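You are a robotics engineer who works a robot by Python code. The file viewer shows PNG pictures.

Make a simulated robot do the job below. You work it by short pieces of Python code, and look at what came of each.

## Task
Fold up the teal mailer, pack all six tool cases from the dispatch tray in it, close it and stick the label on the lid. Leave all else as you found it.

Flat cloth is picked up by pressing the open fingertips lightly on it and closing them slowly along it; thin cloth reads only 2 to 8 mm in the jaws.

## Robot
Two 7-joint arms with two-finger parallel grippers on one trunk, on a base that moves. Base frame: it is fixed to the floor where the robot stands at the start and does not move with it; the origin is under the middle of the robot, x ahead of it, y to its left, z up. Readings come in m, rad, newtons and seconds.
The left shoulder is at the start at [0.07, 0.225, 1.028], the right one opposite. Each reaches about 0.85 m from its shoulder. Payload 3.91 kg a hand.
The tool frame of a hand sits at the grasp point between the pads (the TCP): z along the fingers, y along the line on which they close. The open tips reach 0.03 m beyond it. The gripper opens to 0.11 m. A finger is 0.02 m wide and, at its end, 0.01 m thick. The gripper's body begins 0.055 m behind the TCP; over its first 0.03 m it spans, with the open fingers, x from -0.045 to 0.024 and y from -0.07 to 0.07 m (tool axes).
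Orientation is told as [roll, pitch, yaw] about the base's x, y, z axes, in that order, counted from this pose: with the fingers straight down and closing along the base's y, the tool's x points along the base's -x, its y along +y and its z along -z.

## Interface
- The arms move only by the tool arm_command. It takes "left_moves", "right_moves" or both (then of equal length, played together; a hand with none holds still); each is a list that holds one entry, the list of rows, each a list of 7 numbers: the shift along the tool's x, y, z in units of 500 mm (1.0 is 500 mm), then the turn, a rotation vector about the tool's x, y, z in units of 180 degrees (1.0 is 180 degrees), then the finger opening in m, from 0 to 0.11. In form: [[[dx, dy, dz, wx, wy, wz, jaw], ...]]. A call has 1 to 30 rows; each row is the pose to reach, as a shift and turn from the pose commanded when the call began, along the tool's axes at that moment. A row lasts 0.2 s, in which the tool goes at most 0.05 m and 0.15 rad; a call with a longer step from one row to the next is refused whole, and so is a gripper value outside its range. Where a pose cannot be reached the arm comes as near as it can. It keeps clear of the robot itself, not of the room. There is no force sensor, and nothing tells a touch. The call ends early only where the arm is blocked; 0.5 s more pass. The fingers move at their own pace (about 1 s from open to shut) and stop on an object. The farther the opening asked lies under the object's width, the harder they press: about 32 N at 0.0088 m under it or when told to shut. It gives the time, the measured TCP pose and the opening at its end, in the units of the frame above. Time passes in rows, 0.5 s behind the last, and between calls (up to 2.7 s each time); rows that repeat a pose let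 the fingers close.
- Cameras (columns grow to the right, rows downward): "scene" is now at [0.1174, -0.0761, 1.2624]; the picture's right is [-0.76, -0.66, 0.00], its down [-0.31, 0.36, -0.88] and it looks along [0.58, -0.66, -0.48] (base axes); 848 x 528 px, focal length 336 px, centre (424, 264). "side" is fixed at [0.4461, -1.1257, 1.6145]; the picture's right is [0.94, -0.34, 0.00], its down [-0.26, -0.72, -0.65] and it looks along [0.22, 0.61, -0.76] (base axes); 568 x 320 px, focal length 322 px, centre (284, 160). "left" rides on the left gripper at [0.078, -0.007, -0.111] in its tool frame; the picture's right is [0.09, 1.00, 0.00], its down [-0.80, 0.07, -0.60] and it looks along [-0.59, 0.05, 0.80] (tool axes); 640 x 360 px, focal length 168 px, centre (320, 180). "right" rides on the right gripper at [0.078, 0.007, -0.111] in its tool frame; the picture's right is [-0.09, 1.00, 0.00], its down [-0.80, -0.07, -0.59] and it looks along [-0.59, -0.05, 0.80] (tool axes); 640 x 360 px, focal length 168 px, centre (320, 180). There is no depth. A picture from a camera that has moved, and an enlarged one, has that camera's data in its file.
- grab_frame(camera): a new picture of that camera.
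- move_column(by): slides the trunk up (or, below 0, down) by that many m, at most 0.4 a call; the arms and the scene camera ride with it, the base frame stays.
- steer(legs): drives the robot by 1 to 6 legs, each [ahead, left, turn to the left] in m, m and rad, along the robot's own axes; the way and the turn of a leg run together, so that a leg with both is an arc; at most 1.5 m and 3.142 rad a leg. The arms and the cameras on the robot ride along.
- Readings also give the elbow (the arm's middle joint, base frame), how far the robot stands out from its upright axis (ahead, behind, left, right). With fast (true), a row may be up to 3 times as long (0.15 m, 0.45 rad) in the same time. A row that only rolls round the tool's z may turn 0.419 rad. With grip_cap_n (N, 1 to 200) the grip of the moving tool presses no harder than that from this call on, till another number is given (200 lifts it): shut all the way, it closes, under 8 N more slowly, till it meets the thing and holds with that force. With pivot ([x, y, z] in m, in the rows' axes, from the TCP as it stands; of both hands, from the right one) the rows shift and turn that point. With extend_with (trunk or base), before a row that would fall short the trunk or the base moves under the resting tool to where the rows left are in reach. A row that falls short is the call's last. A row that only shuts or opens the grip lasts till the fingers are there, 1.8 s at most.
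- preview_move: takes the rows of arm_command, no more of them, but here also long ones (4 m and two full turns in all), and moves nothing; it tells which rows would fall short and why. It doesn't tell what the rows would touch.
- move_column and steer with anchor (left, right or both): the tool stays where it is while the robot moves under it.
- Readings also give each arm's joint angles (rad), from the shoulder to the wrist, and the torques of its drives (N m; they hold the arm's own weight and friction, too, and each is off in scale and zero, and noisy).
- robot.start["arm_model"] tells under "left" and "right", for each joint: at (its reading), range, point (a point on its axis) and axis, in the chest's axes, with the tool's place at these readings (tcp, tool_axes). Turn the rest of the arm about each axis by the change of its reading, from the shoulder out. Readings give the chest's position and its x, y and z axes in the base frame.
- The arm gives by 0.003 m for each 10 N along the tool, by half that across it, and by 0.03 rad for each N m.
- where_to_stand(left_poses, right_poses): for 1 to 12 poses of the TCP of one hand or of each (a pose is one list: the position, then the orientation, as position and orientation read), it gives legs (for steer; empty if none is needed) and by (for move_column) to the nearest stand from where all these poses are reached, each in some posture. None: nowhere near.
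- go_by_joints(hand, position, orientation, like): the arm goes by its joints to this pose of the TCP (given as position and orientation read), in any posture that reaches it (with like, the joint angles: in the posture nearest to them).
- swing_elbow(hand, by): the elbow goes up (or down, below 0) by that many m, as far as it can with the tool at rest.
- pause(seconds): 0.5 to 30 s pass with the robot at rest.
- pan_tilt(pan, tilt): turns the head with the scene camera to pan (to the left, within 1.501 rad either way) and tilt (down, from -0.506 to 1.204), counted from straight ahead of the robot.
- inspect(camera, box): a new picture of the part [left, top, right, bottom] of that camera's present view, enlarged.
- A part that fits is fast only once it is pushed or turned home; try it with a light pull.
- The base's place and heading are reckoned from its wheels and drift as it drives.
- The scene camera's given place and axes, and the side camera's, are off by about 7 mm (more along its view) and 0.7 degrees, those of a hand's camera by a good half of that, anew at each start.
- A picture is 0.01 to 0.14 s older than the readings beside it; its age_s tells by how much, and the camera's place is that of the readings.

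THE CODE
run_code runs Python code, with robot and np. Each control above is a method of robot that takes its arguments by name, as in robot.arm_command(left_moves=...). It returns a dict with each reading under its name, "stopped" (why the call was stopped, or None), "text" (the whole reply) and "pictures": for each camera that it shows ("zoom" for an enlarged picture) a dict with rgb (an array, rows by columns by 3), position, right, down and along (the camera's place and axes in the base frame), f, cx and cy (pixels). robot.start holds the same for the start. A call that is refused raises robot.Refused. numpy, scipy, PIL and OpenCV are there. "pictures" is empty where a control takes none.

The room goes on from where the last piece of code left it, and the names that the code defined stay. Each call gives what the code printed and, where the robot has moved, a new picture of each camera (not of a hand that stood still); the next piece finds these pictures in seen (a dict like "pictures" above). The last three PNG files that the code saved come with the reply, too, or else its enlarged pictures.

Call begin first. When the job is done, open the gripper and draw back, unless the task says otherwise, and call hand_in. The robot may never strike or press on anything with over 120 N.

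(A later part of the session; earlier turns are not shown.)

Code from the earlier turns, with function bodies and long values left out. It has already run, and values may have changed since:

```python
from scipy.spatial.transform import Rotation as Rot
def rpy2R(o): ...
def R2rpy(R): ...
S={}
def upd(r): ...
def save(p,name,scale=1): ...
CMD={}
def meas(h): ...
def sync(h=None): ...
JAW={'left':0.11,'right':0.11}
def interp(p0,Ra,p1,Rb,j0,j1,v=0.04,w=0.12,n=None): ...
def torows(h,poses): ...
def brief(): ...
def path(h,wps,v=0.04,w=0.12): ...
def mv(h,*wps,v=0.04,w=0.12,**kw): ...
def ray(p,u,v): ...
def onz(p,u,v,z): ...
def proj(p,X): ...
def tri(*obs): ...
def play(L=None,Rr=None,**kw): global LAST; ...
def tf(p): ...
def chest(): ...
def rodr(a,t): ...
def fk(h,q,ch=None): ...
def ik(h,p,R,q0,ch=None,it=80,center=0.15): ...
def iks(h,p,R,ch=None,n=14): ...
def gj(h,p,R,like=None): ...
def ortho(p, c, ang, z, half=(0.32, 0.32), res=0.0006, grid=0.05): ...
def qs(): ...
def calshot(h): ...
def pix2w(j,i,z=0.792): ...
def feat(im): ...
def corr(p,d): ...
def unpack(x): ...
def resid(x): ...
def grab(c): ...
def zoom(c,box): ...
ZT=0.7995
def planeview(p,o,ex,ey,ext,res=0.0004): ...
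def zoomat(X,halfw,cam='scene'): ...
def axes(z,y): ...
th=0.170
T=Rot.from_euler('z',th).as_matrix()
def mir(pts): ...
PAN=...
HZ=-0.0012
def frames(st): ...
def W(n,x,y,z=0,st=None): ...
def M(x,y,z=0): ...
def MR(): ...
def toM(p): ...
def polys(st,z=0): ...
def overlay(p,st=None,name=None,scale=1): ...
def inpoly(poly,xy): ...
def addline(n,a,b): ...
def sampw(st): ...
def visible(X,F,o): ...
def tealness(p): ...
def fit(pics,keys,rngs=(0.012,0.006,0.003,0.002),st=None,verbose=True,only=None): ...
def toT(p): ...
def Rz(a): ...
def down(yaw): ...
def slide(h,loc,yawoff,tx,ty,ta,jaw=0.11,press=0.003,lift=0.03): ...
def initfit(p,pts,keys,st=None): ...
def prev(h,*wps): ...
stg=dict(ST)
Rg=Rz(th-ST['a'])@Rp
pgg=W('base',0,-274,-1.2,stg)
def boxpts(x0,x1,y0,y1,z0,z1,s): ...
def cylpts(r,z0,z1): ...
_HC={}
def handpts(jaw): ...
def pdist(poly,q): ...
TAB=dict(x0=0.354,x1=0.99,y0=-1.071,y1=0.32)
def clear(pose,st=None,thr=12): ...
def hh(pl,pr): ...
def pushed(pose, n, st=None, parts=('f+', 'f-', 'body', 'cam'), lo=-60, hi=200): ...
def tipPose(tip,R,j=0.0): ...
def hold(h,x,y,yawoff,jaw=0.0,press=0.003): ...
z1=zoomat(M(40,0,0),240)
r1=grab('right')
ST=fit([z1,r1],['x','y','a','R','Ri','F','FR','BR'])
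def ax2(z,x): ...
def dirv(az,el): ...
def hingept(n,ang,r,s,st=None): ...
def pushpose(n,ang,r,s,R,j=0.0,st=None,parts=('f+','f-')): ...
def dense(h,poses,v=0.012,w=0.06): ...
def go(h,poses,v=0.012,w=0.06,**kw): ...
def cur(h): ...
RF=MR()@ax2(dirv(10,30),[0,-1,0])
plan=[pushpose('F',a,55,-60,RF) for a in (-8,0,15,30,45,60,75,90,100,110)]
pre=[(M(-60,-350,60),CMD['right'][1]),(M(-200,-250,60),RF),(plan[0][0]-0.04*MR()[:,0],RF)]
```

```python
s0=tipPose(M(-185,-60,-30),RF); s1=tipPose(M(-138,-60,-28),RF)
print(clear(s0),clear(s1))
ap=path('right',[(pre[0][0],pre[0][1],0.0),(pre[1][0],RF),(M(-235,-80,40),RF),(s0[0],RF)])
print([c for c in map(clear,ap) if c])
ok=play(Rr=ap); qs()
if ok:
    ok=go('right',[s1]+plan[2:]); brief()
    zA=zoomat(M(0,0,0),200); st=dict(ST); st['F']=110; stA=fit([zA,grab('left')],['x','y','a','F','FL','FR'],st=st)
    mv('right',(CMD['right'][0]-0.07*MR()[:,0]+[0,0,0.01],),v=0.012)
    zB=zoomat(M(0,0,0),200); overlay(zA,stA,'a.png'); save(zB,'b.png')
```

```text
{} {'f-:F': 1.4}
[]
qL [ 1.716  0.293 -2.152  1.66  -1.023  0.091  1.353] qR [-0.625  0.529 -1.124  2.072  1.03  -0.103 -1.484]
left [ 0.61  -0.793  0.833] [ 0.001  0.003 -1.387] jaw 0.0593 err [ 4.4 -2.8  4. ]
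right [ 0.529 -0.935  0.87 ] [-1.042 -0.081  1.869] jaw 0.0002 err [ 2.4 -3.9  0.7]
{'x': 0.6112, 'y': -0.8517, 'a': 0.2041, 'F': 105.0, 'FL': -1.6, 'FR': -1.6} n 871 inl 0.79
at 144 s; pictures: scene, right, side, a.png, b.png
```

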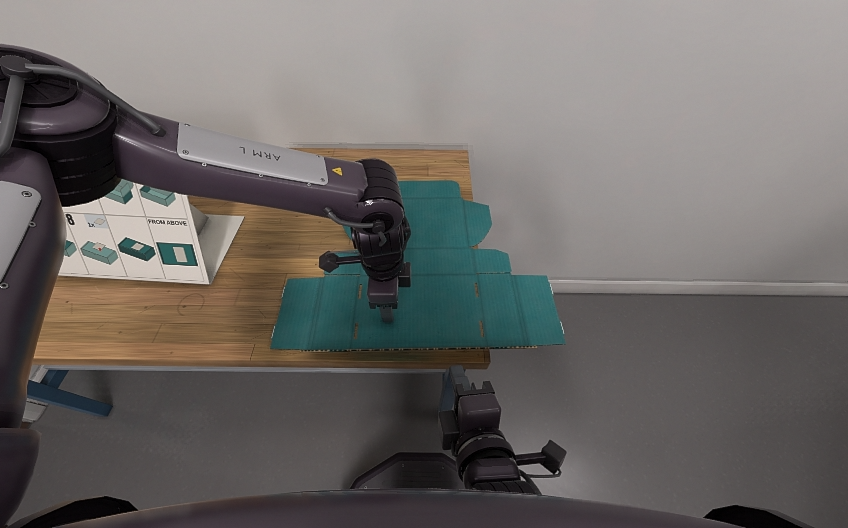

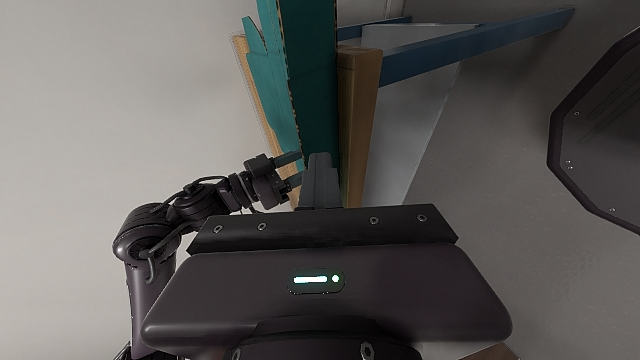

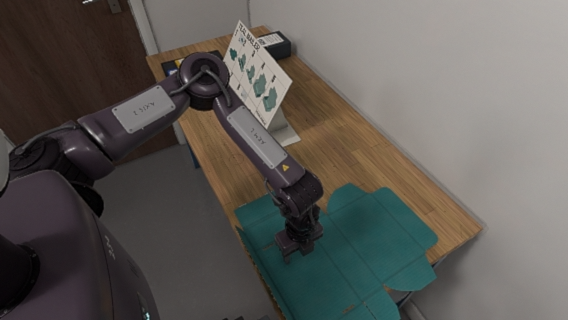

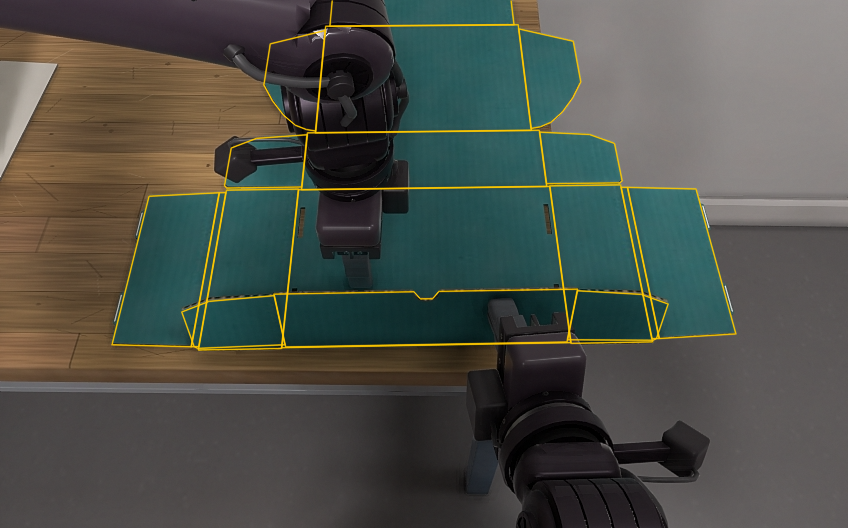

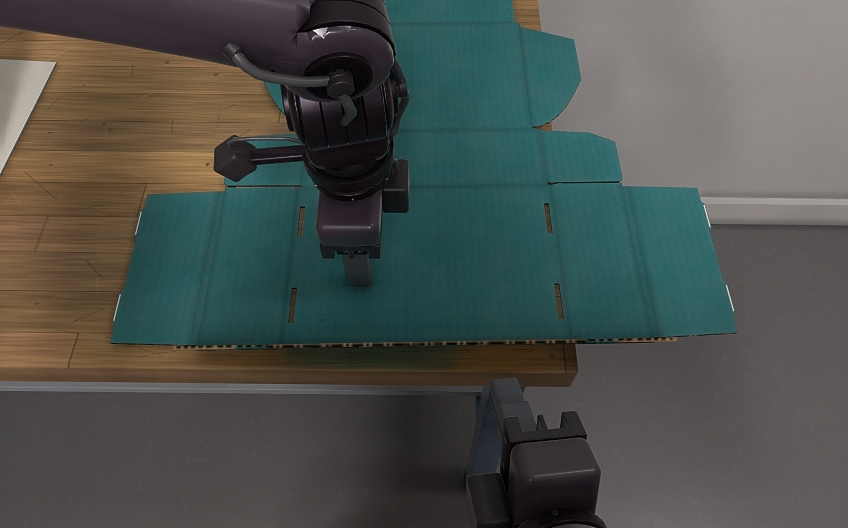

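```python
ST=dict(stA); ST.update(F=68,FL=0,FR=0)
ST=fit([zB,grab('left'),grab('right')],['x','y','a','F']); 
mv('left',(CMD['left'][0]+[0,0,0.015],),v=0.01); sync('left'); 
p0=M(25,0); mv('left',(np.r_[p0[:2],0.845],down(ST['a']-np.pi/2),0.07),v=0.02); mv('left',(np.r_[p0[:2],0.832-0.005],),v=0.008)
sync('right')
RF=MR()@ax2(dirv(10,35),[0,-1,0])
angs=(55,70,85,100,110,120,128)
plan=[pushpose('F',a,55,0,RF) for a in angs]
for a,ps in zip(angs,plan):
    st=dict(ST);st['F']=a; print(a,toM(ps[0]+0.03*RF[:,2]),pushed(ps,'F'),clear(ps,st),clear(cur('left'),st),hh(cur('left'),ps))
ok=go('right',[(plan[0][0]-0.02*MR()[:,0],RF,0)],v=0.03) and go('right',plan); brief()
zA=zoomat(M(0,0,0),200); st=dict(ST); st['F']=128; stA=fit([zA,grab('left'),grab('right')],['x','y','a','F'],st=st)
go('right',plan[::-1]); mv('right',(CMD['right'][0]-0.02*MR()[:,0],),v=0.02)
zB=zoomat(M(0,0,0),200); st=dict(stA); st['F']=88; stB=fit([zB,grab('left'),grab('right')],['x','y','a','F'],st=st); overlay(zA,stA,'a.png'); overlay(zB,stB,'b.png')
```

```text
{'x': 0.6128, 'y': -0.8511, 'a': 0.2027, 'F': 69.8} n 1298 inl 0.65
55 [-121.3   -0.    36.5] (55.0, 56, -10) {'f+:F': 9.4, 'f-:F': 0.0} {'f+:base': 0.0, 'f+:B': 11.3, 'f+:table': 0.0, 'f-:base': 0.0, 'f-:table': 0.0} 89
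70 [-109.5   -0.    46. ] (70.0, 59, -10) {'f+:F': 8.2, 'f-:F': 0.0} {'f+:base': 0.0, 'f+:B': 11.3, 'f+:table': 0.0, 'f-:base': 0.0, 'f-:table': 0.0} 75
85 [-94.8  -0.   52.1] (85.0, 61, -10) {'f+:F': 6.4, 'f-:F': 0.0} {'f+:base': 0.0, 'f+:B': 11.3, 'f+:table': 0.0, 'f-:base': 0.0, 'f-:table': 0.0} 59
100 [-78.5  -0.   53.7] (100.0, 63, -10) {'f+:F': 4.2, 'f-:F': 0.0} {'f+:base': 0.0, 'f+:B': 11.3, 'f+:table': 0.0, 'f-:base': 0.0, 'f-:table': 0.0} 43
110 [-67.5   0.   52. ] (110.0, 64, -10) {'f+:F': 2.6, 'f-:F': 0.0} {'f+:base': 0.0, 'f+:B': 11.3, 'f+:table': 0.0, 'f-:base': 0.0, 'f-:table': 0.0} 33
120 [-57.    0.   48.1] (120.0, 65, -10) {'f+:F': 0.9, 'f-:F': 0.0} {'f+:base': 0.0, 'f+:B': 11.3, 'f+:table': 0.0, 'f-:base': 0.0, 'f-:table': 0.0} 26
128 [-50.  -0.  44.] (127.9, 45, -10) {'f+:F': 0.0, 'f-:F': 0.4} {'f+:base': 0.0, 'f+:B': 11.3, 'f+:table': 0.0, 'f-:base': 0.0, 'f-:table': 0.0} 19
left [ 0.639 -0.848  0.833] [-0.001 -0.003 -1.361] jaw 0.0692 err [ 1.4 -1.4  6.2]
right [ 0.54  -0.87   0.864] [-0.952 -0.082  1.893] jaw 0.0002 err [-1.2  0.4  0.3]
{'x': 0.6127, 'y': -0.8515, 'a': 0.2066, 'F': 128.2} n 1144 inl 0.64
{'x': 0.6128, 'y': -0.8515, 'a': 0.2065, 'F': 84.4} n 1158 inl 0.73
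at 155 s; pictures: scene, right, left, side, a.png, b.png
```

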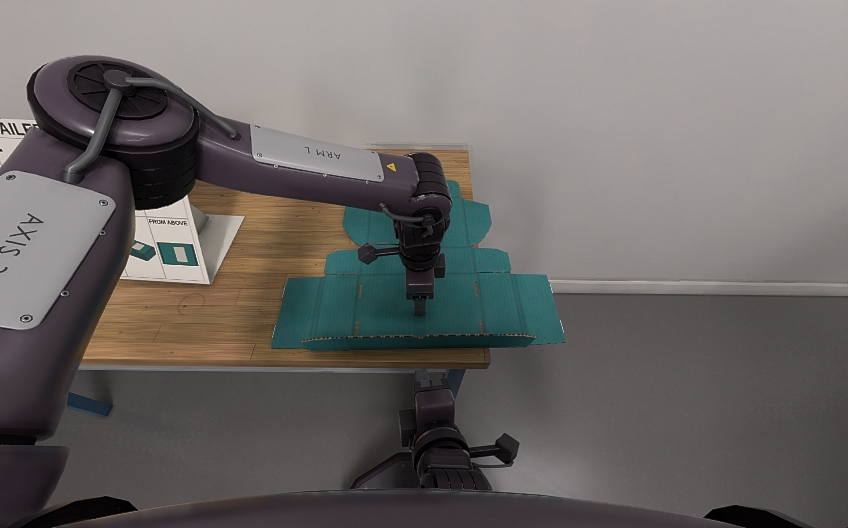

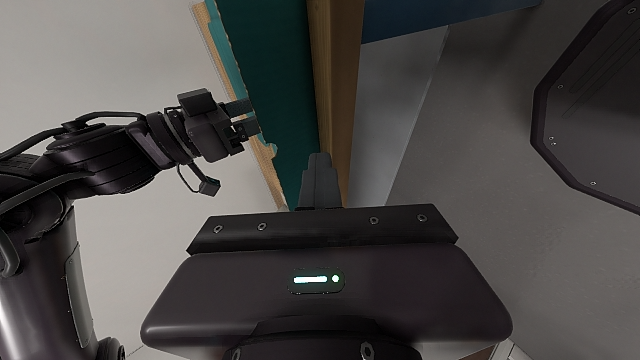

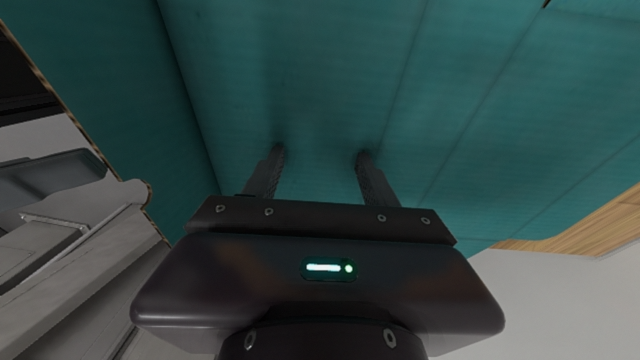

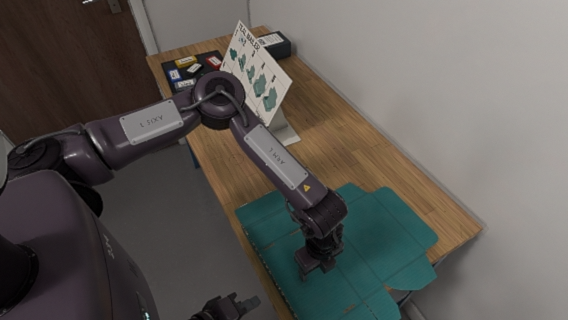

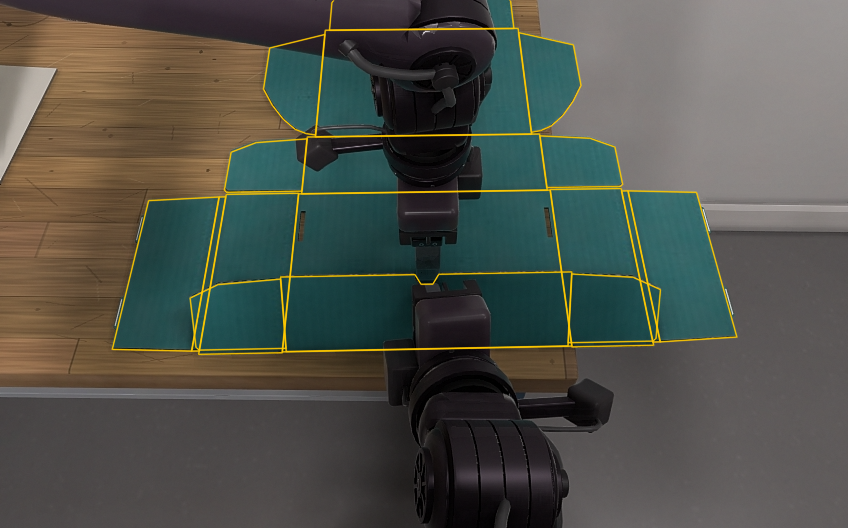

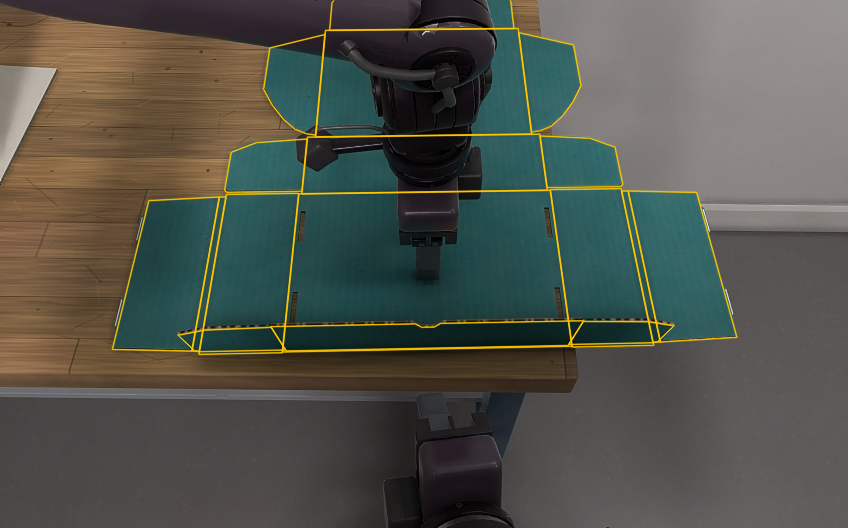

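```python
ST=dict(stB)
RF=MR()@ax2(dirv(10,40),[0,-1,0])
angs=(70,85,100,110,120,128,136)
plan=[pushpose('F',a,54,0,RF) for a in angs]
for a,ps in list(zip(angs,plan))[-2:]:
    st=dict(ST);st['F']=a; print(a,toM(ps[0]+0.03*RF[:,2]),pushed(ps,'F'),clear(ps,st),clear(cur('left'),st),hh(cur('left'),ps))
ok=go('right',plan); brief()
def views(X=None,hw=200,hands=('left','right')): return [zoomat(M(0,0,0) if X is None else X,hw)]+[grab(h) for h in hands]
st=dict(ST); st['F']=136; stA=fit(views(),['x','y','a','F'],st=st)
go('right',plan[::-1]); mv('right',(CMD['right'][0]-0.02*MR()[:,0],),v=0.02)
st=dict(stA); st['F']=89; V=views(); stB=fit(V,['x','y','a','F'],st=st)
robot.pause(seconds=10); V=views(); stB=fit(V,['x','y','a','F'],st=stB); overlay(V[0],stB,'b.png')
```

```text
128 [-50.5   0.   43.1] (128.0, 64, -10) {'f+:F': 0.4, 'f-:F': 0.0} {'f+:base': 0.0, 'f+:B': 11.2, 'f+:table': 0.0, 'f-:base': 0.0, 'f-:table': 0.0} 19
136 [-45.   -0.   38.8] (136.0, 44, -10) {'f+:F': 0.0, 'f-:F': 1.0} {'f+:base': 0.0, 'f+:B': 11.2, 'f+:table': 0.0, 'f-:base': 0.0, 'f-:F': 5.7, 'f-:table': 0.0} 14
NOTE: None ["right hand out of reach, approached as far as the arm can: row 1 (row 1: the arm would meet the robot's body; short by 0.011 m and 0.017 rad)"]
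left [ 0.639 -0.848  0.833] [-0.001 -0.003 -1.361] jaw 0.0692 err [ 1.4 -1.4  6.2]
right [ 0.454 -0.89   0.855] [-0.956 -0.08   1.894] jaw 0.0002 err [0. 0. 0.]
{'x': 0.6128, 'y': -0.8514, 'a': 0.2067, 'F': 123.4} n 1019 inl 0.69
NOTE: None ["right hand out of reach, approached as far as the arm can: row 11 (row 11: the arm would meet the robot's body; short by 0.009 m and 0.0 rad)"]
{'x': 0.6149, 'y': -0.8514, 'a': 0.2101, 'F': 103.5} n 1104 inl 0.6
{'x': 0.6146, 'y': -0.8514, 'a': 0.2099, 'F': 108.5} n 1189 inl 0.68
at 169 s; pictures: scene, right, side, b.png
```

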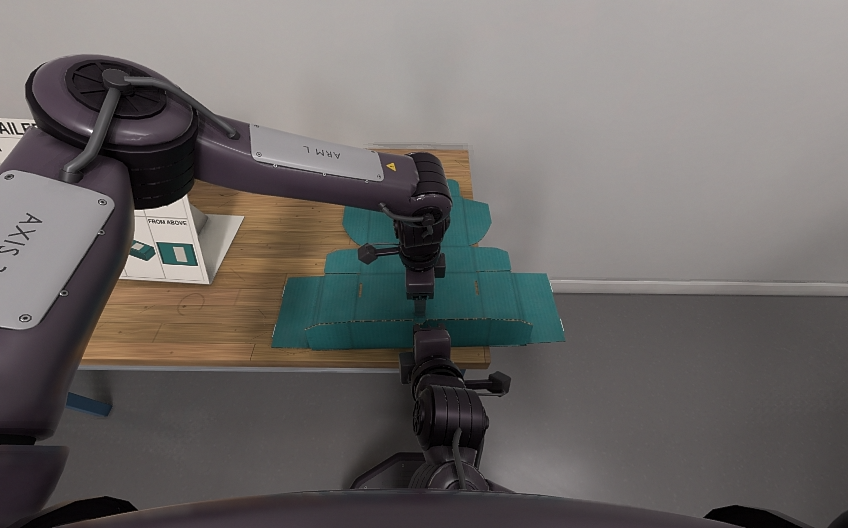

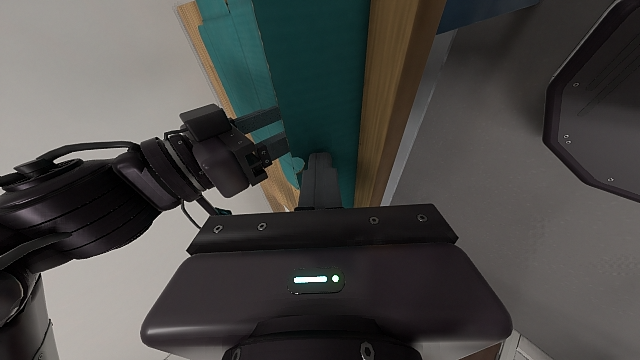

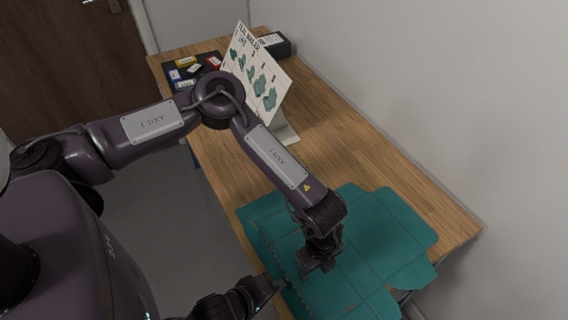

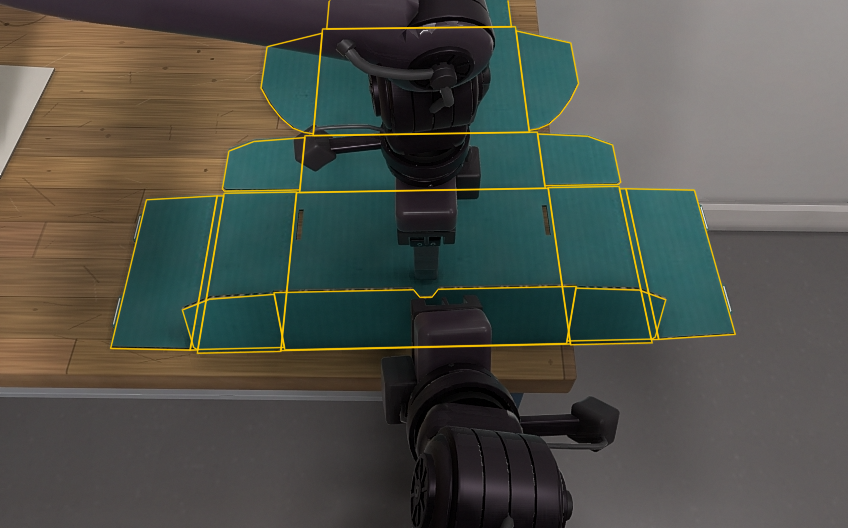

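```python
_play=play
class Abort(Exception): pass
def play(L=None,Rr=None,**kw):
    if not _play(L,Rr,**kw): brief(); qs(); raise Abort()
    return True
ST=dict(stB); qs(); print(toM(CMD['right'][0]+0.03*CMD['right'][1][:,2]))
R2=MR()@ax2(dirv(50,35),[0.5,-1,0])
w=[tipPose(M(-85,-30,55),MR()@ax2(dirv(30,38),[0.2,-1,0])),tipPose(M(-120,-70,70),R2),tipPose(M(-130,-150,120),R2)]
if prev('right',*[(p,R) for p,R,j in w]):
    go('right',w,v=0.02,w=0.08)
    st=dict(ST); st['F']=89; V=views(); stB=fit(V,['x','y','a','F'],st=st); overlay(V[0],stB,'b.png'); qs()
```

```text
qL [ 1.672  0.106 -2.108  1.457 -1.054  0.155  1.405] qR [-0.072  0.298 -1.258  2.157  1.304 -0.824 -1.798]
[-73.7  -0.3  43.4]
PREV right hand would fall short: row 3 (row 3: joint 4 at its end (1 is at the shoulder); short by 0.06 m and 0.0 rad; the last pose is in reach with the trunk moved by 0.05 m; with extend_with the robot looks for a place from which the rows are in reach)
at 169 s; pictures: scene, side
```

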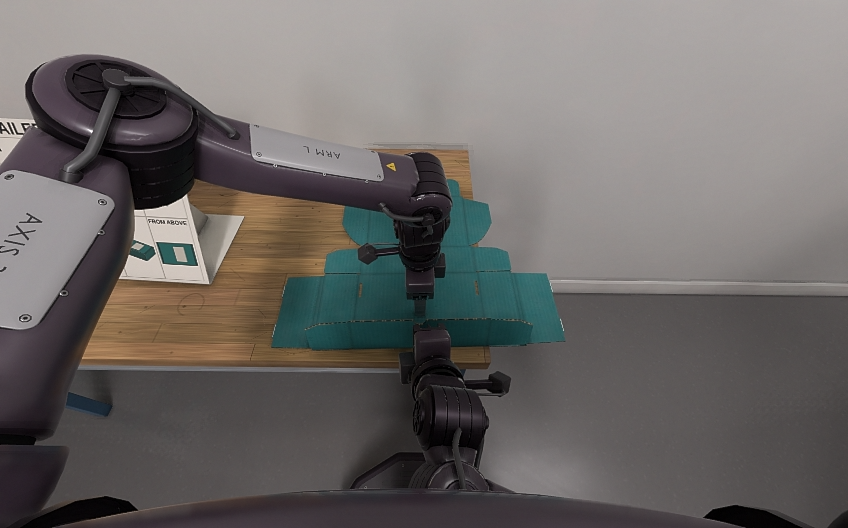

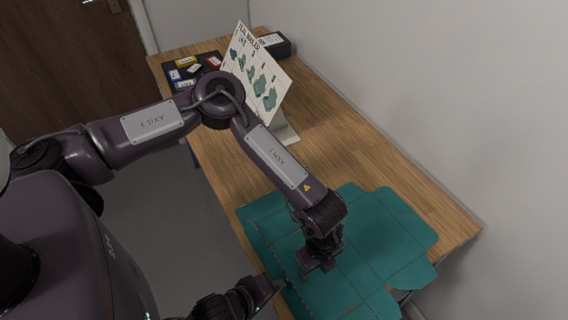

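```python
R3=MR()@ax2(dirv(85,25),[-1,0,-0.3])
w=[tipPose(M(-85,-30,55),MR()@ax2(dirv(30,38),[0.2,-1,0])),tipPose(M(-120,-70,60),R2),tipPose(M(-140,-250,40),MR()@ax2(dirv(85,20),[1,0,0])),tipPose(M(0,-330,60),MR()@ax2(dirv(90,20),[1,0,0]))]
print([c for c in map(clear,dense('right',w)) if c])
if prev('right',*[(p,R) for p,R,j in w]):
    go('right',w,v=0.025,w=0.1)
    st=dict(ST); st['F']=89; V=views(); stB=fit(V,['x','y','a','F'],st=st); overlay(V[0],stB,'b.png'); qs()
for q4 in (0.04,0.4,0.8,1.2,2.5):
    _,_,pts,_=fk('right',[0,0,0,q4,0,0,0]); print(q4,np.linalg.norm(pts[5]-pts[1]))
```

```text
[{'f+:F': 6.2, 'f-:F': 2.4}, {'f+:F': 8.0, 'f-:F': 4.2}, {'f+:F': 9.8, 'f-:F': 6.2}, {'f+:F': 11.8, 'f-:F': 8.2}, {'f-:F': 10.3}]
PREV every row is in reach
{'x': 0.6152, 'y': -0.8515, 'a': 0.21, 'F': 90.1} n 1534 inl 0.64
qL [ 1.67   0.11  -2.11   1.464 -1.052  0.148  1.407] qR [ 1.262  0.942 -1.878  0.843 -1.347  1.426 -1.918]
0.04 0.66060526139533
0.4 0.654841491633959
0.8 0.6238625144652132
1.2 0.5682705142437314
2.5 0.25254799439330117
at 175 s; pictures: scene, right, side, b.png
```

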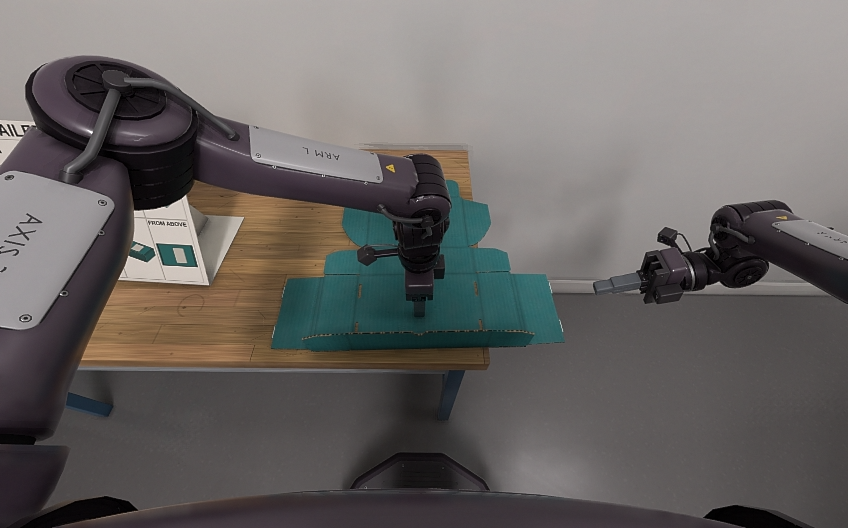

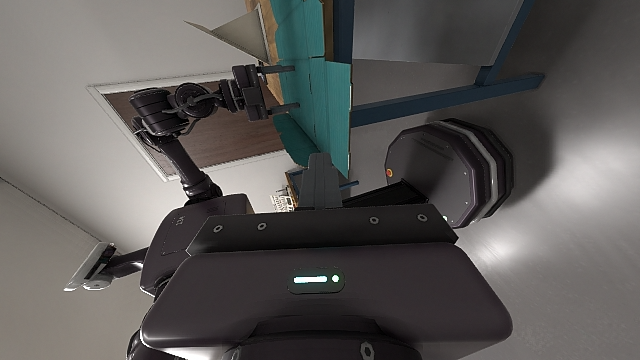

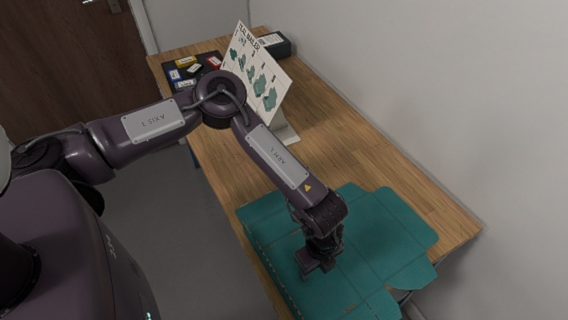

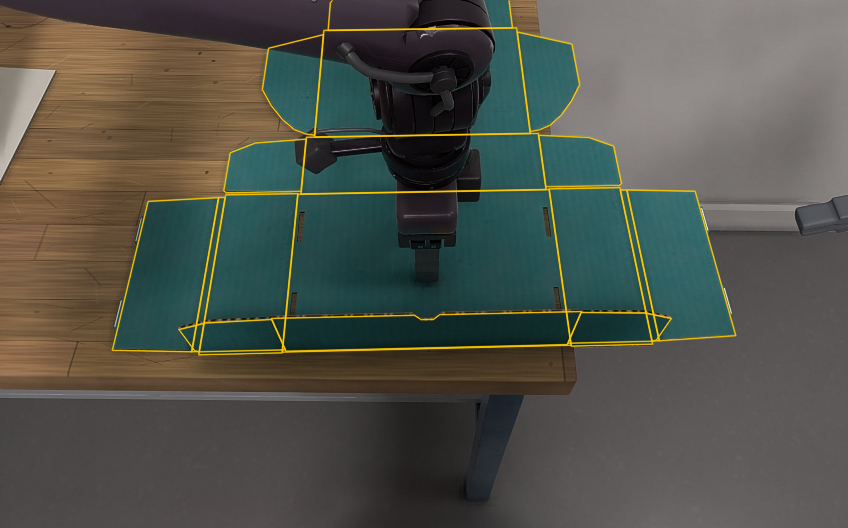

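```python
ST=dict(stB); ST['F']=90.
def attach(n,tcp_flat,Rflat,st,j=0.0):
    R,t=frames(st)[n]; return (R@(np.array(tcp_flat)/1000)+t,R@Rflat,j)
def wst(**k): s=dict(ST); s.update(k); return s
d=np.radians(25); zf=np.array([-np.sin(d),np.cos(d),0]); Rf=axes(zf,[0,0,1]); tf_=np.array([124,-168,-1.25])-30*zf
angs=(0,20,45,70,90,110,125,138)
planB=[attach('BR',tf_,Rf,wst(B=a)) for a in angs]
for sx in (-1,1):
    RL=MR()@ax2([0,-1,-1],[sx,0,0]); hl=tipPose(M(-35,155,7),RL)
    print(sx,[clear(hl,wst(B=a,lid=4)) for a in (110,125,138)])
for a,ps in zip(angs,planB): print(a,clear(ps,wst(B=a),thr=20))
def chain(h,poses,ch,q0):
    q=q0; worst=9; out=[]
    for i,(p,R,j) in enumerate(poses):
        q,e,mg,el=ik(h,p,R,q,ch,it=40 if i==0 else 22); worst=min(worst,mg if e<0.002 else -e*10); out.append(q)
    return worst,out
def stand(xT,yT,hd,z): return (T@np.array([xT,yT,0])+[0,0,z],Rz(th+hd))
RL=MR()@ax2([0,-1,-1],[-1,0,0]); hl=tipPose(M(-35,155,7),RL)
for c in ((0.05,-0.95,0,1.1),(0.05,-1.05,0.3,1.15),(0.08,-1.1,0.5,1.2),(0.08,-1.1,0.5,1.12),(0.12,-1.2,0.7,1.2)):
    ch=stand(*c); a,qa=chain('right',planB,ch,[0.7,0.9,-1.5,1.2,0.2,1.0,2.3]); b,qb=chain('left',[hl],ch,[1.2,0.6,-1.8,1.6,-0.5,0.3,2])
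    print(c,round(a,2),qa[0],qa[-1],round(b,2),qb[0])
```

```text
-1 [{'f+:L': 0.0, 'f+:table': 2.4, 'f-:L': 7.0, 'f-:table': 9.5}, {'f+:L': 0.0, 'f+:table': 2.4, 'f-:L': 7.0, 'f-:table': 9.5, 'body:DL': 6.2}, {'f+:L': 0.0, 'f+:table': 2.4, 'f-:L': 7.0, 'f-:table': 9.5, 'body:DL': 0.0}]
1 [{'f+:L': 7.0, 'f+:table': 9.5, 'f-:L': 0.0, 'f-:table': 2.4}, {'f+:L': 7.0, 'f+:table': 9.5, 'f-:L': 0.0, 'f-:table': 2.4, 'body:DL': 6.2}, {'f+:L': 7.0, 'f+:table': 9.5, 'f-:L': 0.0, 'f-:table': 2.4, 'body:DL': 0.0}]
0 {'f+:BR': 0.0, 'f-:BR': 0.0}
20 {'f+:BR': 0.0, 'f-:BR': 0.0}
45 {'f+:BR': 0.0, 'f-:BR': 0.0}
70 {'f+:BR': 0.0, 'f-:BR': 0.0}
90 {'f+:BR': 0.0, 'f-:BR': 0.0}
110 {'f+:BR': 0.0, 'f-:BR': 0.0}
125 {'f+:BR': 0.0, 'f-:BR': 0.0, 'body:Ri': 13.3}
138 {'f+:BR': 0.0, 'f+:R': 13.9, 'f+:Rs': 18.3, 'f+:Ri': 19.1, 'f-:BR': 0.0, 'body:Ri': 0.0}
(0.05, -0.95, 0, 1.1) -0.51 [ 1.11   0.273 -1.836  0.146 -0.001  2.007  2.556] [ 1.339  1.381 -1.913  1.889 -0.039  0.677  0.144] 0.35 [ 1.219  1.448 -1.473  2.167 -0.843  0.401  2.378]
(0.05, -1.05, 0.3, 1.15) 0.31 [ 1.049  0.751 -1.765  0.779 -0.272  1.698  2.206] [ 0.766  1.53  -1.638  2.027  0.258  0.446  0.092] 0.5 [ 1.359  1.028 -1.675  1.7   -0.971  0.575  2.046]
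(0.08, -1.1, 0.5, 1.2) 0.45 [ 0.756  0.956 -1.528  0.973 -0.22   1.538  2.144] [ 0.324  1.515 -1.535  2.039  0.607  0.337  0.016] 0.49 [ 1.383  0.742 -1.834  1.409 -0.973  0.69   1.844]
(0.08, -1.1, 0.5, 1.12) 0.24 [ 0.801  1.166 -1.419  1.281 -0.334  1.435  2.182] [ 0.473  1.755 -1.564  2.274  0.523  0.308  0.075] 0.43 [ 1.554  0.819 -1.825  1.557 -1.04   0.74   1.952]
(0.12, -1.2, 0.7, 1.2) 0.31 [ 0.365  1.107 -1.159  1.298 -0.042  1.264  2.256] [ 0.009  1.408 -1.366  2.165  0.791  0.095 -0.137] 0.39 [ 1.526  0.412 -2.178  0.999 -0.975  1.072  1.616]
at 175 s; pictures: none, as the robot has not moved
```

```python
def drive(xT,yT,hd,z=None):
    x,y,h0=S['robot x, y, heading']; g=T@np.array([xT,yT,0]); dl=Rz(-h0)@np.array([g[0]-x,g[1]-y,0]); dh=th+hd-h0
    legs=[]
    if np.hypot(*dl[:2])>0.003: legs.append([float(dl[0]),float(dl[1]),0])
    if abs(dh)>0.005: legs.append([0,0,float(dh)])
    if legs:
        r=upd(robot.steer(legs=legs))
        if r['stopped']: print('STEER',r['stopped'])
    if z is not None and abs(z-S['chest position'][2])>0.005: upd(robot.move_column(by=float(z-S['chest position'][2])))
    sync(); print('stand',toT(np.r_[S['robot x, y, heading'][:2],0]),S['robot x, y, heading'][2]-th,S['chest position'][2])
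def lookat(X):
    x,y,h0=S['robot x, y, heading']; c=np.array([x,y,S['chest position'][2]+0.23])+Rz(h0)@[0.12,0,0]; d=Rz(-h0)@(np.array(X)-np.array([x,y,c[2]])); 
    upd(robot.pan_tilt(pan=float(np.arctan2(d[1],d[0]-0.05)),tilt=float(min(1.1,np.arctan2(-d[2],np.hypot(d[0]-0.12,d[1]))-0.05))))
mv('left',(CMD['left'][0]+[0,0,0.02],),v=0.01)
mv('left',(CMD['left'][0]+[0,0,0.14],None,0.0),(T@np.array([0.36,-0.92,1.0]),))
mv('right',(T@np.array([0.42,-1.33,0.98]),))
drive(0.07,-1.10,0.5); lookat(M(30,0,30)); brief(); qs()
V=views(M(30,0,0),230); ST=fit(V,['x','y','a','F']); overlay(V[0],ST,'a.png')
```

```text
stand [ 0.069 -1.106  0.   ] 0.493 1.2112
left [ 0.511 -0.844  0.999] [ 0.001  0.    -0.871] jaw 0.0001 err [ 0.6  1.  -1.5]
right [ 0.809 -1.127  0.98 ] [-1.221  0.006 -2.434] jaw 0.0002 err [ 0.   0.6 -0.1]
qL [ 2.047  0.353 -1.831  2.135 -1.253  0.323  1.815] qR [ 1.744  1.344 -2.105  1.333 -1.384  1.337 -1.749]
{'x': 0.6155, 'y': -0.8548, 'a': 0.2036, 'F': 89.6} n 1733 inl 0.66
at 183 s; pictures: scene, right, left, side, a.png
```

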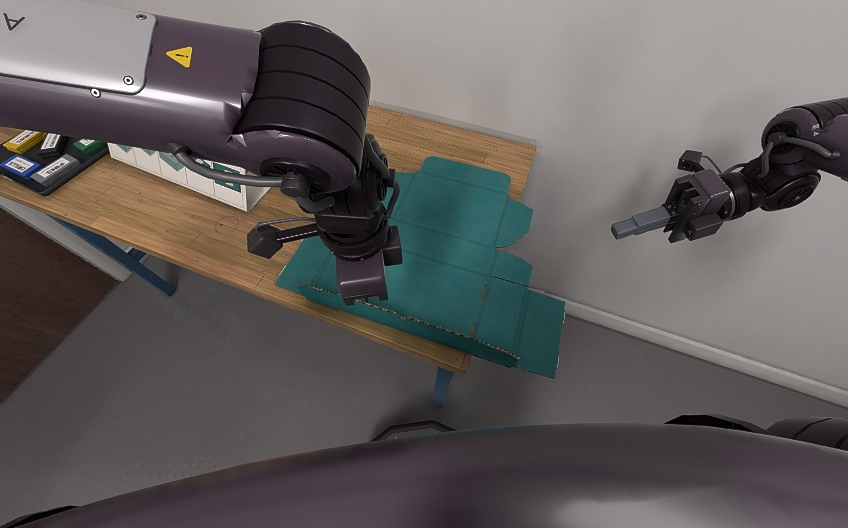

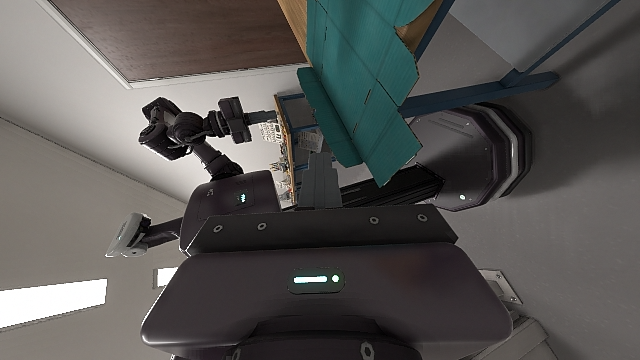

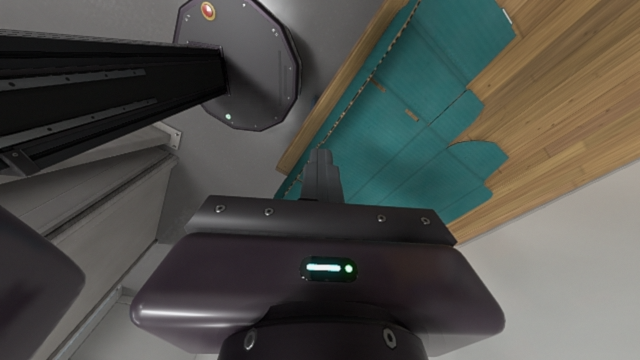

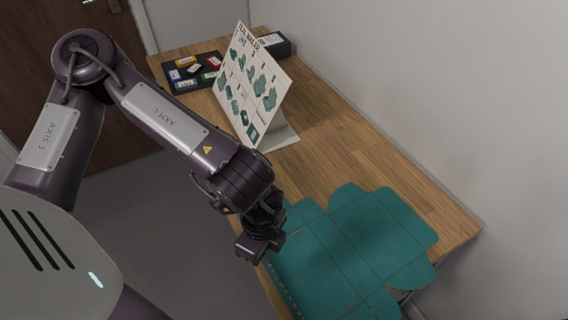

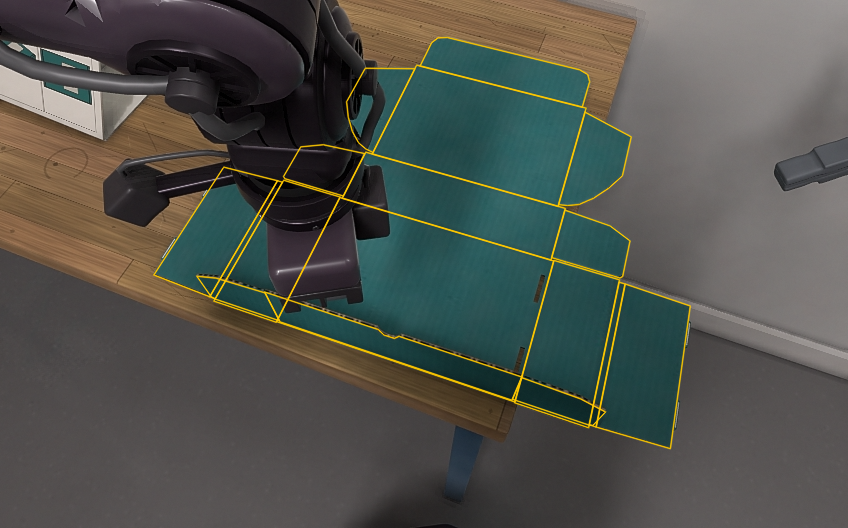

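```python
def mkB():
    d=np.radians(31); zf=np.array([-np.sin(d),np.cos(d),0]); Rf=axes(zf,[0,0,1]); return np.array([123,-169,-1.25])-30*zf,Rf
tf_,Rf=mkB(); angs=(0,10,20,32,45,58,70,80,90,100,110,118,125,131,137)
planB=[attach('BR',tf_,Rf,wst(B=a)) for a in angs]
print(clear(planB[-1],wst(B=137),thr=20))
RL=MR()@ax2(dirv(-90,38),[-1,0,0]); hl=tipPose(M(-35,155,8),RL); print(clear(hl,wst(B=140,lid=4),thr=20))
wl=[tipPose(M(-35,140,130),RL),tipPose(M(-35,155,25),RL)]
print([c for c in map(clear,dense('left',wl,0.03,0.12)) if c])
g0=planB[0]; pre0=(g0[0]-0.06*g0[1][:,2],g0[1],0.03)
wr=[(M(170,-290,100),MR()@ax2(dirv(110,10),[0,0,-1]),0.03),(pre0[0]+[0,0,0.04],pre0[1],0.03),pre0]
print([c for c in map(clear,dense('right',wr,0.03,0.12)) if c])
a=prev('left',*[(p,R) for p,R,j in wl+[hl]]); b=prev('right',*[(p,R) for p,R,j in wr+planB])
if a and b:
    play(L=dense('left',wl,0.035,0.12),Rr=dense('right',wr,0.035,0.12))
    brief(); qs()
    V=views(M(30,0,0),230); ST=fit(V,['x','y','a','F','BR']); overlay(V[0],ST,'a.png')
```

```text
{'f+:BR': 0.0, 'f+:R': 14.1, 'f-:BR': 0.0, 'body:Ri': 2.1}
{'f+:L': 0.1, 'f+:Ls': 18.2, 'f+:table': 2.6, 'f-:L': 8.0, 'f-:table': 10.5, 'body:Li': 13.1, 'body:DL': 7.6, 'body:table': 15.6}
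[]
[]
PREV every row is in reach
PREV every row is in reach
left [ 0.547 -0.686  0.845] [-0.911 -0.004  0.208] jaw 0.0001 err [ 1.7  0.6 -0.6]
right [ 0.832 -1.061  0.802] [ 1.572 -0.001  0.744] jaw 0.0299 err [0.9 0.7 1.2]
qL [ 1.419  0.721 -1.934  1.326 -0.874  0.888  1.84 ] qR [ 0.899  0.654 -1.864  0.344 -0.436  1.991  1.871]
{'x': 0.6153, 'y': -0.8547, 'a': 0.2027, 'F': 89.9, 'BR': 2.1} n 1802 inl 0.63
at 190 s; pictures: scene, right, left, side, a.png
```

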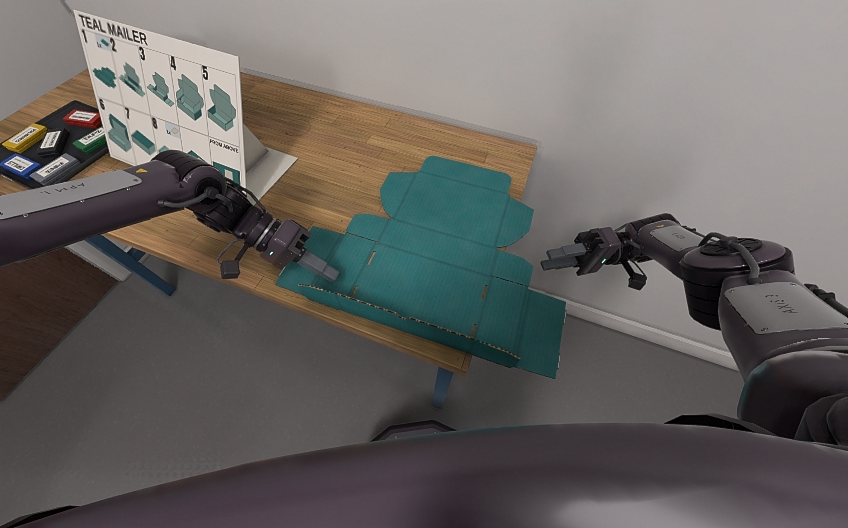

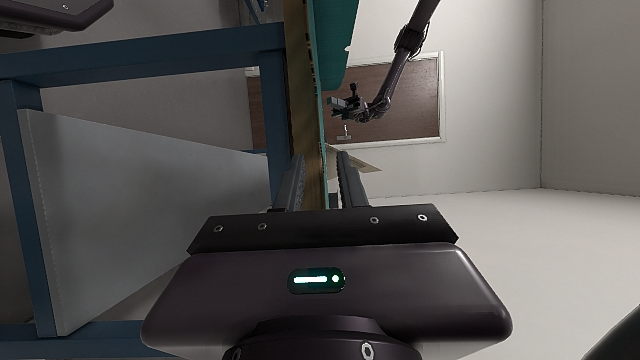

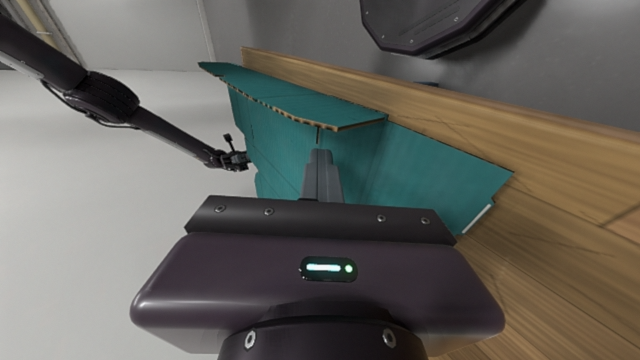

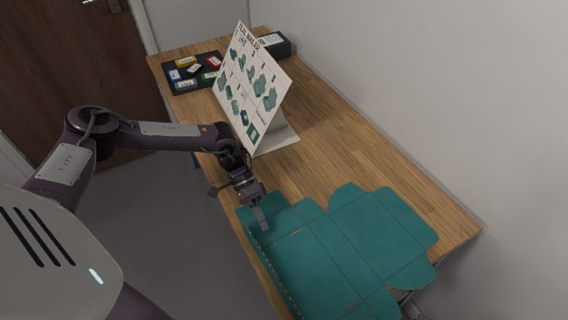

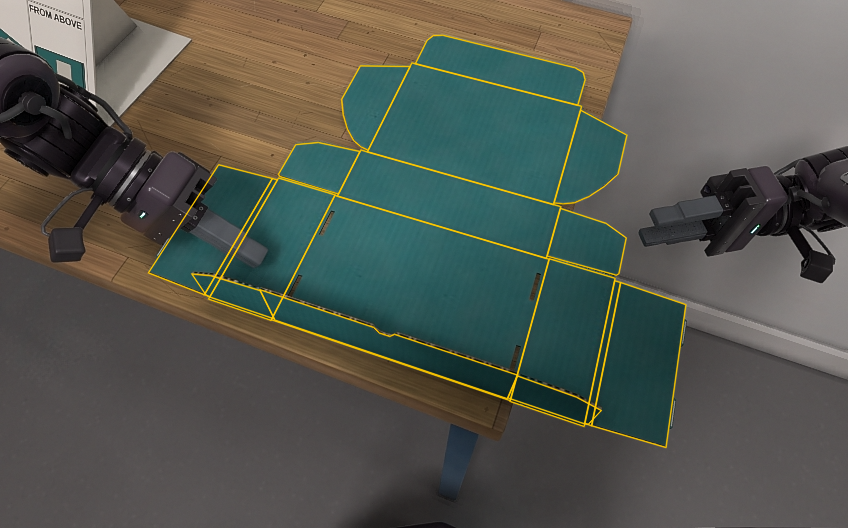

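```python
def trim(h,k=0.6):
    p,R=meas(h); CMD[h]=(CMD[h][0]+k*(p-CMD[h][0]),CMD[h][1]@Rot.from_rotvec(k*Rot.from_matrix(CMD[h][1].T@R).as_rotvec()).as_matrix())
ST['BR']=0.; trim('left'); trim('right')
planB=[attach('BR',tf_,Rf,wst(B=a)) for a in angs]
go('left',[tipPose(M(-35,155,4),RL)],v=0.008)
go('right',[(planB[0][0],planB[0][1],0.03)],v=0.015); mv('right',(None,None,0.0)); brief()
go('right',planB[1:6],v=0.012,w=0.08); brief()
V=views(M(30,0,60),260); st=fit(V,['x','y','a','B','lid','BR','rx','ry','z'],st=wst(B=58)); overlay(V[0],st,'a.png')
```

```text
left [ 0.546 -0.686  0.828] [-0.916 -0.005  0.203] jaw 0.0001 err [1.2 0.9 3.2]
right [ 0.789 -1.019  0.801] [ 1.571 -0.001  0.743] jaw 0.0021 err [-1.4 -1.7  0.3]
left [ 0.547 -0.686  0.828] [-0.915 -0.006  0.2  ] jaw 0.0001 err [1.5 0.8 3.3]
right [ 0.766 -1.024  0.85 ] [ 0.894 -0.803  1.034] jaw 0.0022 err [ 1.7 -0.7  0.5]
{'x': 0.6153, 'y': -0.8546, 'a': 0.1994, 'B': 54.4, 'lid': 1.5, 'BR': -0.9, 'rx': -0.0008, 'ry': -0.005, 'z': 0.8026} n 1761 inl 0.7
at 197 s; pictures: scene, right, left, side, a.png
```

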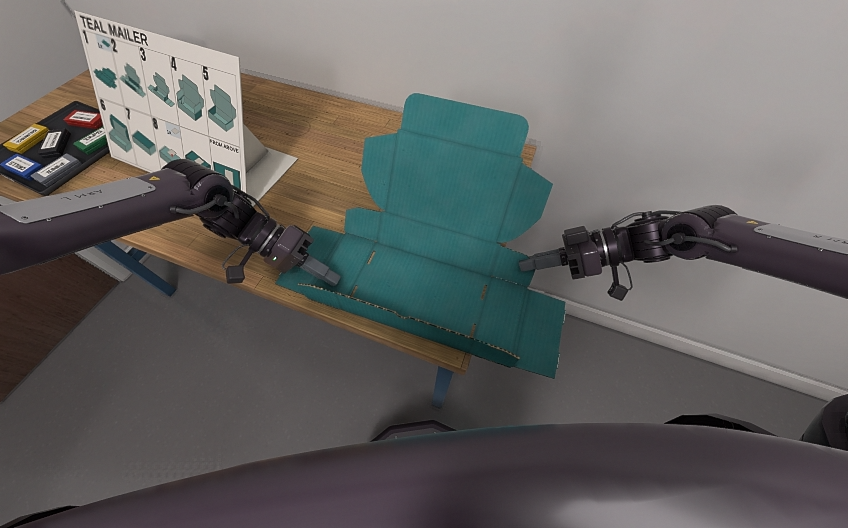

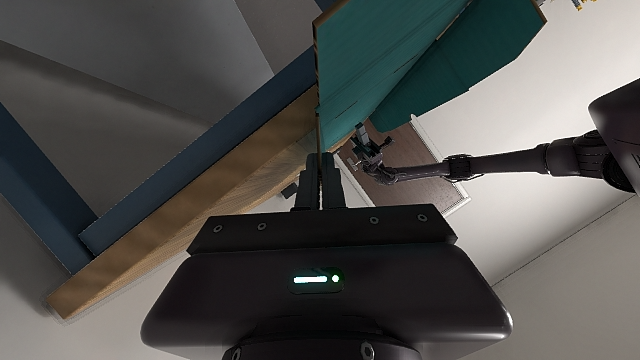

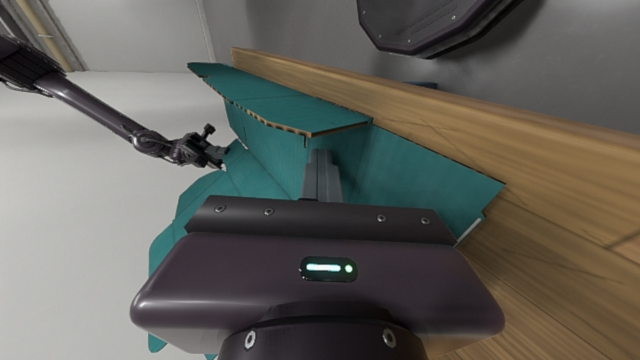

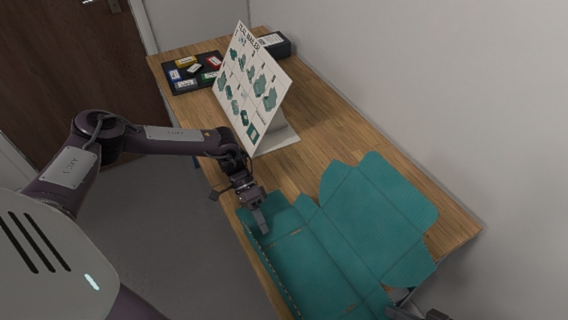

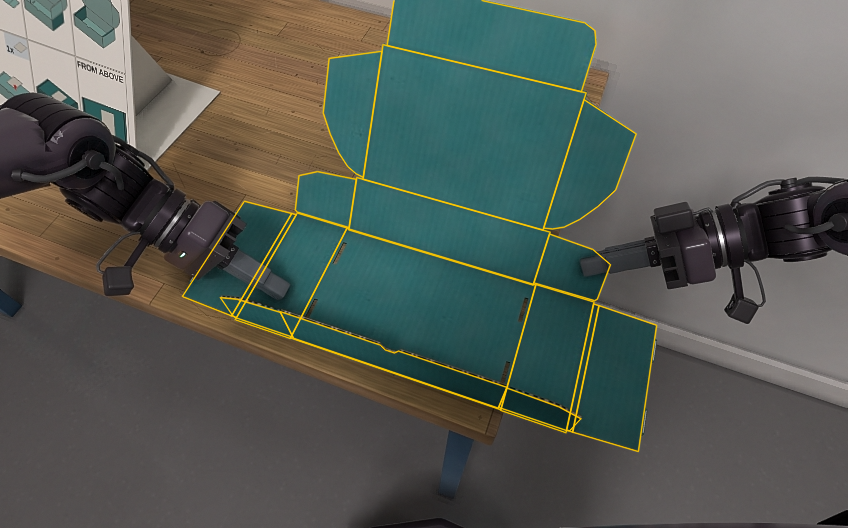

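```python
go('right',planB[6:],v=0.012,w=0.08); brief()
V=views(M(0,0,60),260); st=fit(V,['x','y','a','B','lid','BR','rx','ry','z'],st=wst(B=131,lid=3)); overlay(V[0],st,'a.png')
```

```text
left [ 0.547 -0.686  0.828] [-0.916 -0.007  0.202] jaw 0.0001 err [1.6 1.  3.2]
right [ 0.694 -1.038  0.84 ] [-1.121 -0.635  2.65 ] jaw 0.0021 err [ 0.2 -0.5  0.4]
{'x': 0.6147, 'y': -0.8542, 'a': 0.2063, 'B': 135.5, 'lid': -1.5, 'BR': 1.3, 'rx': 0.011, 'ry': -0.0039, 'z': 0.8057} n 1846 inl 0.62
at 203 s; pictures: scene, right, side, a.png
```

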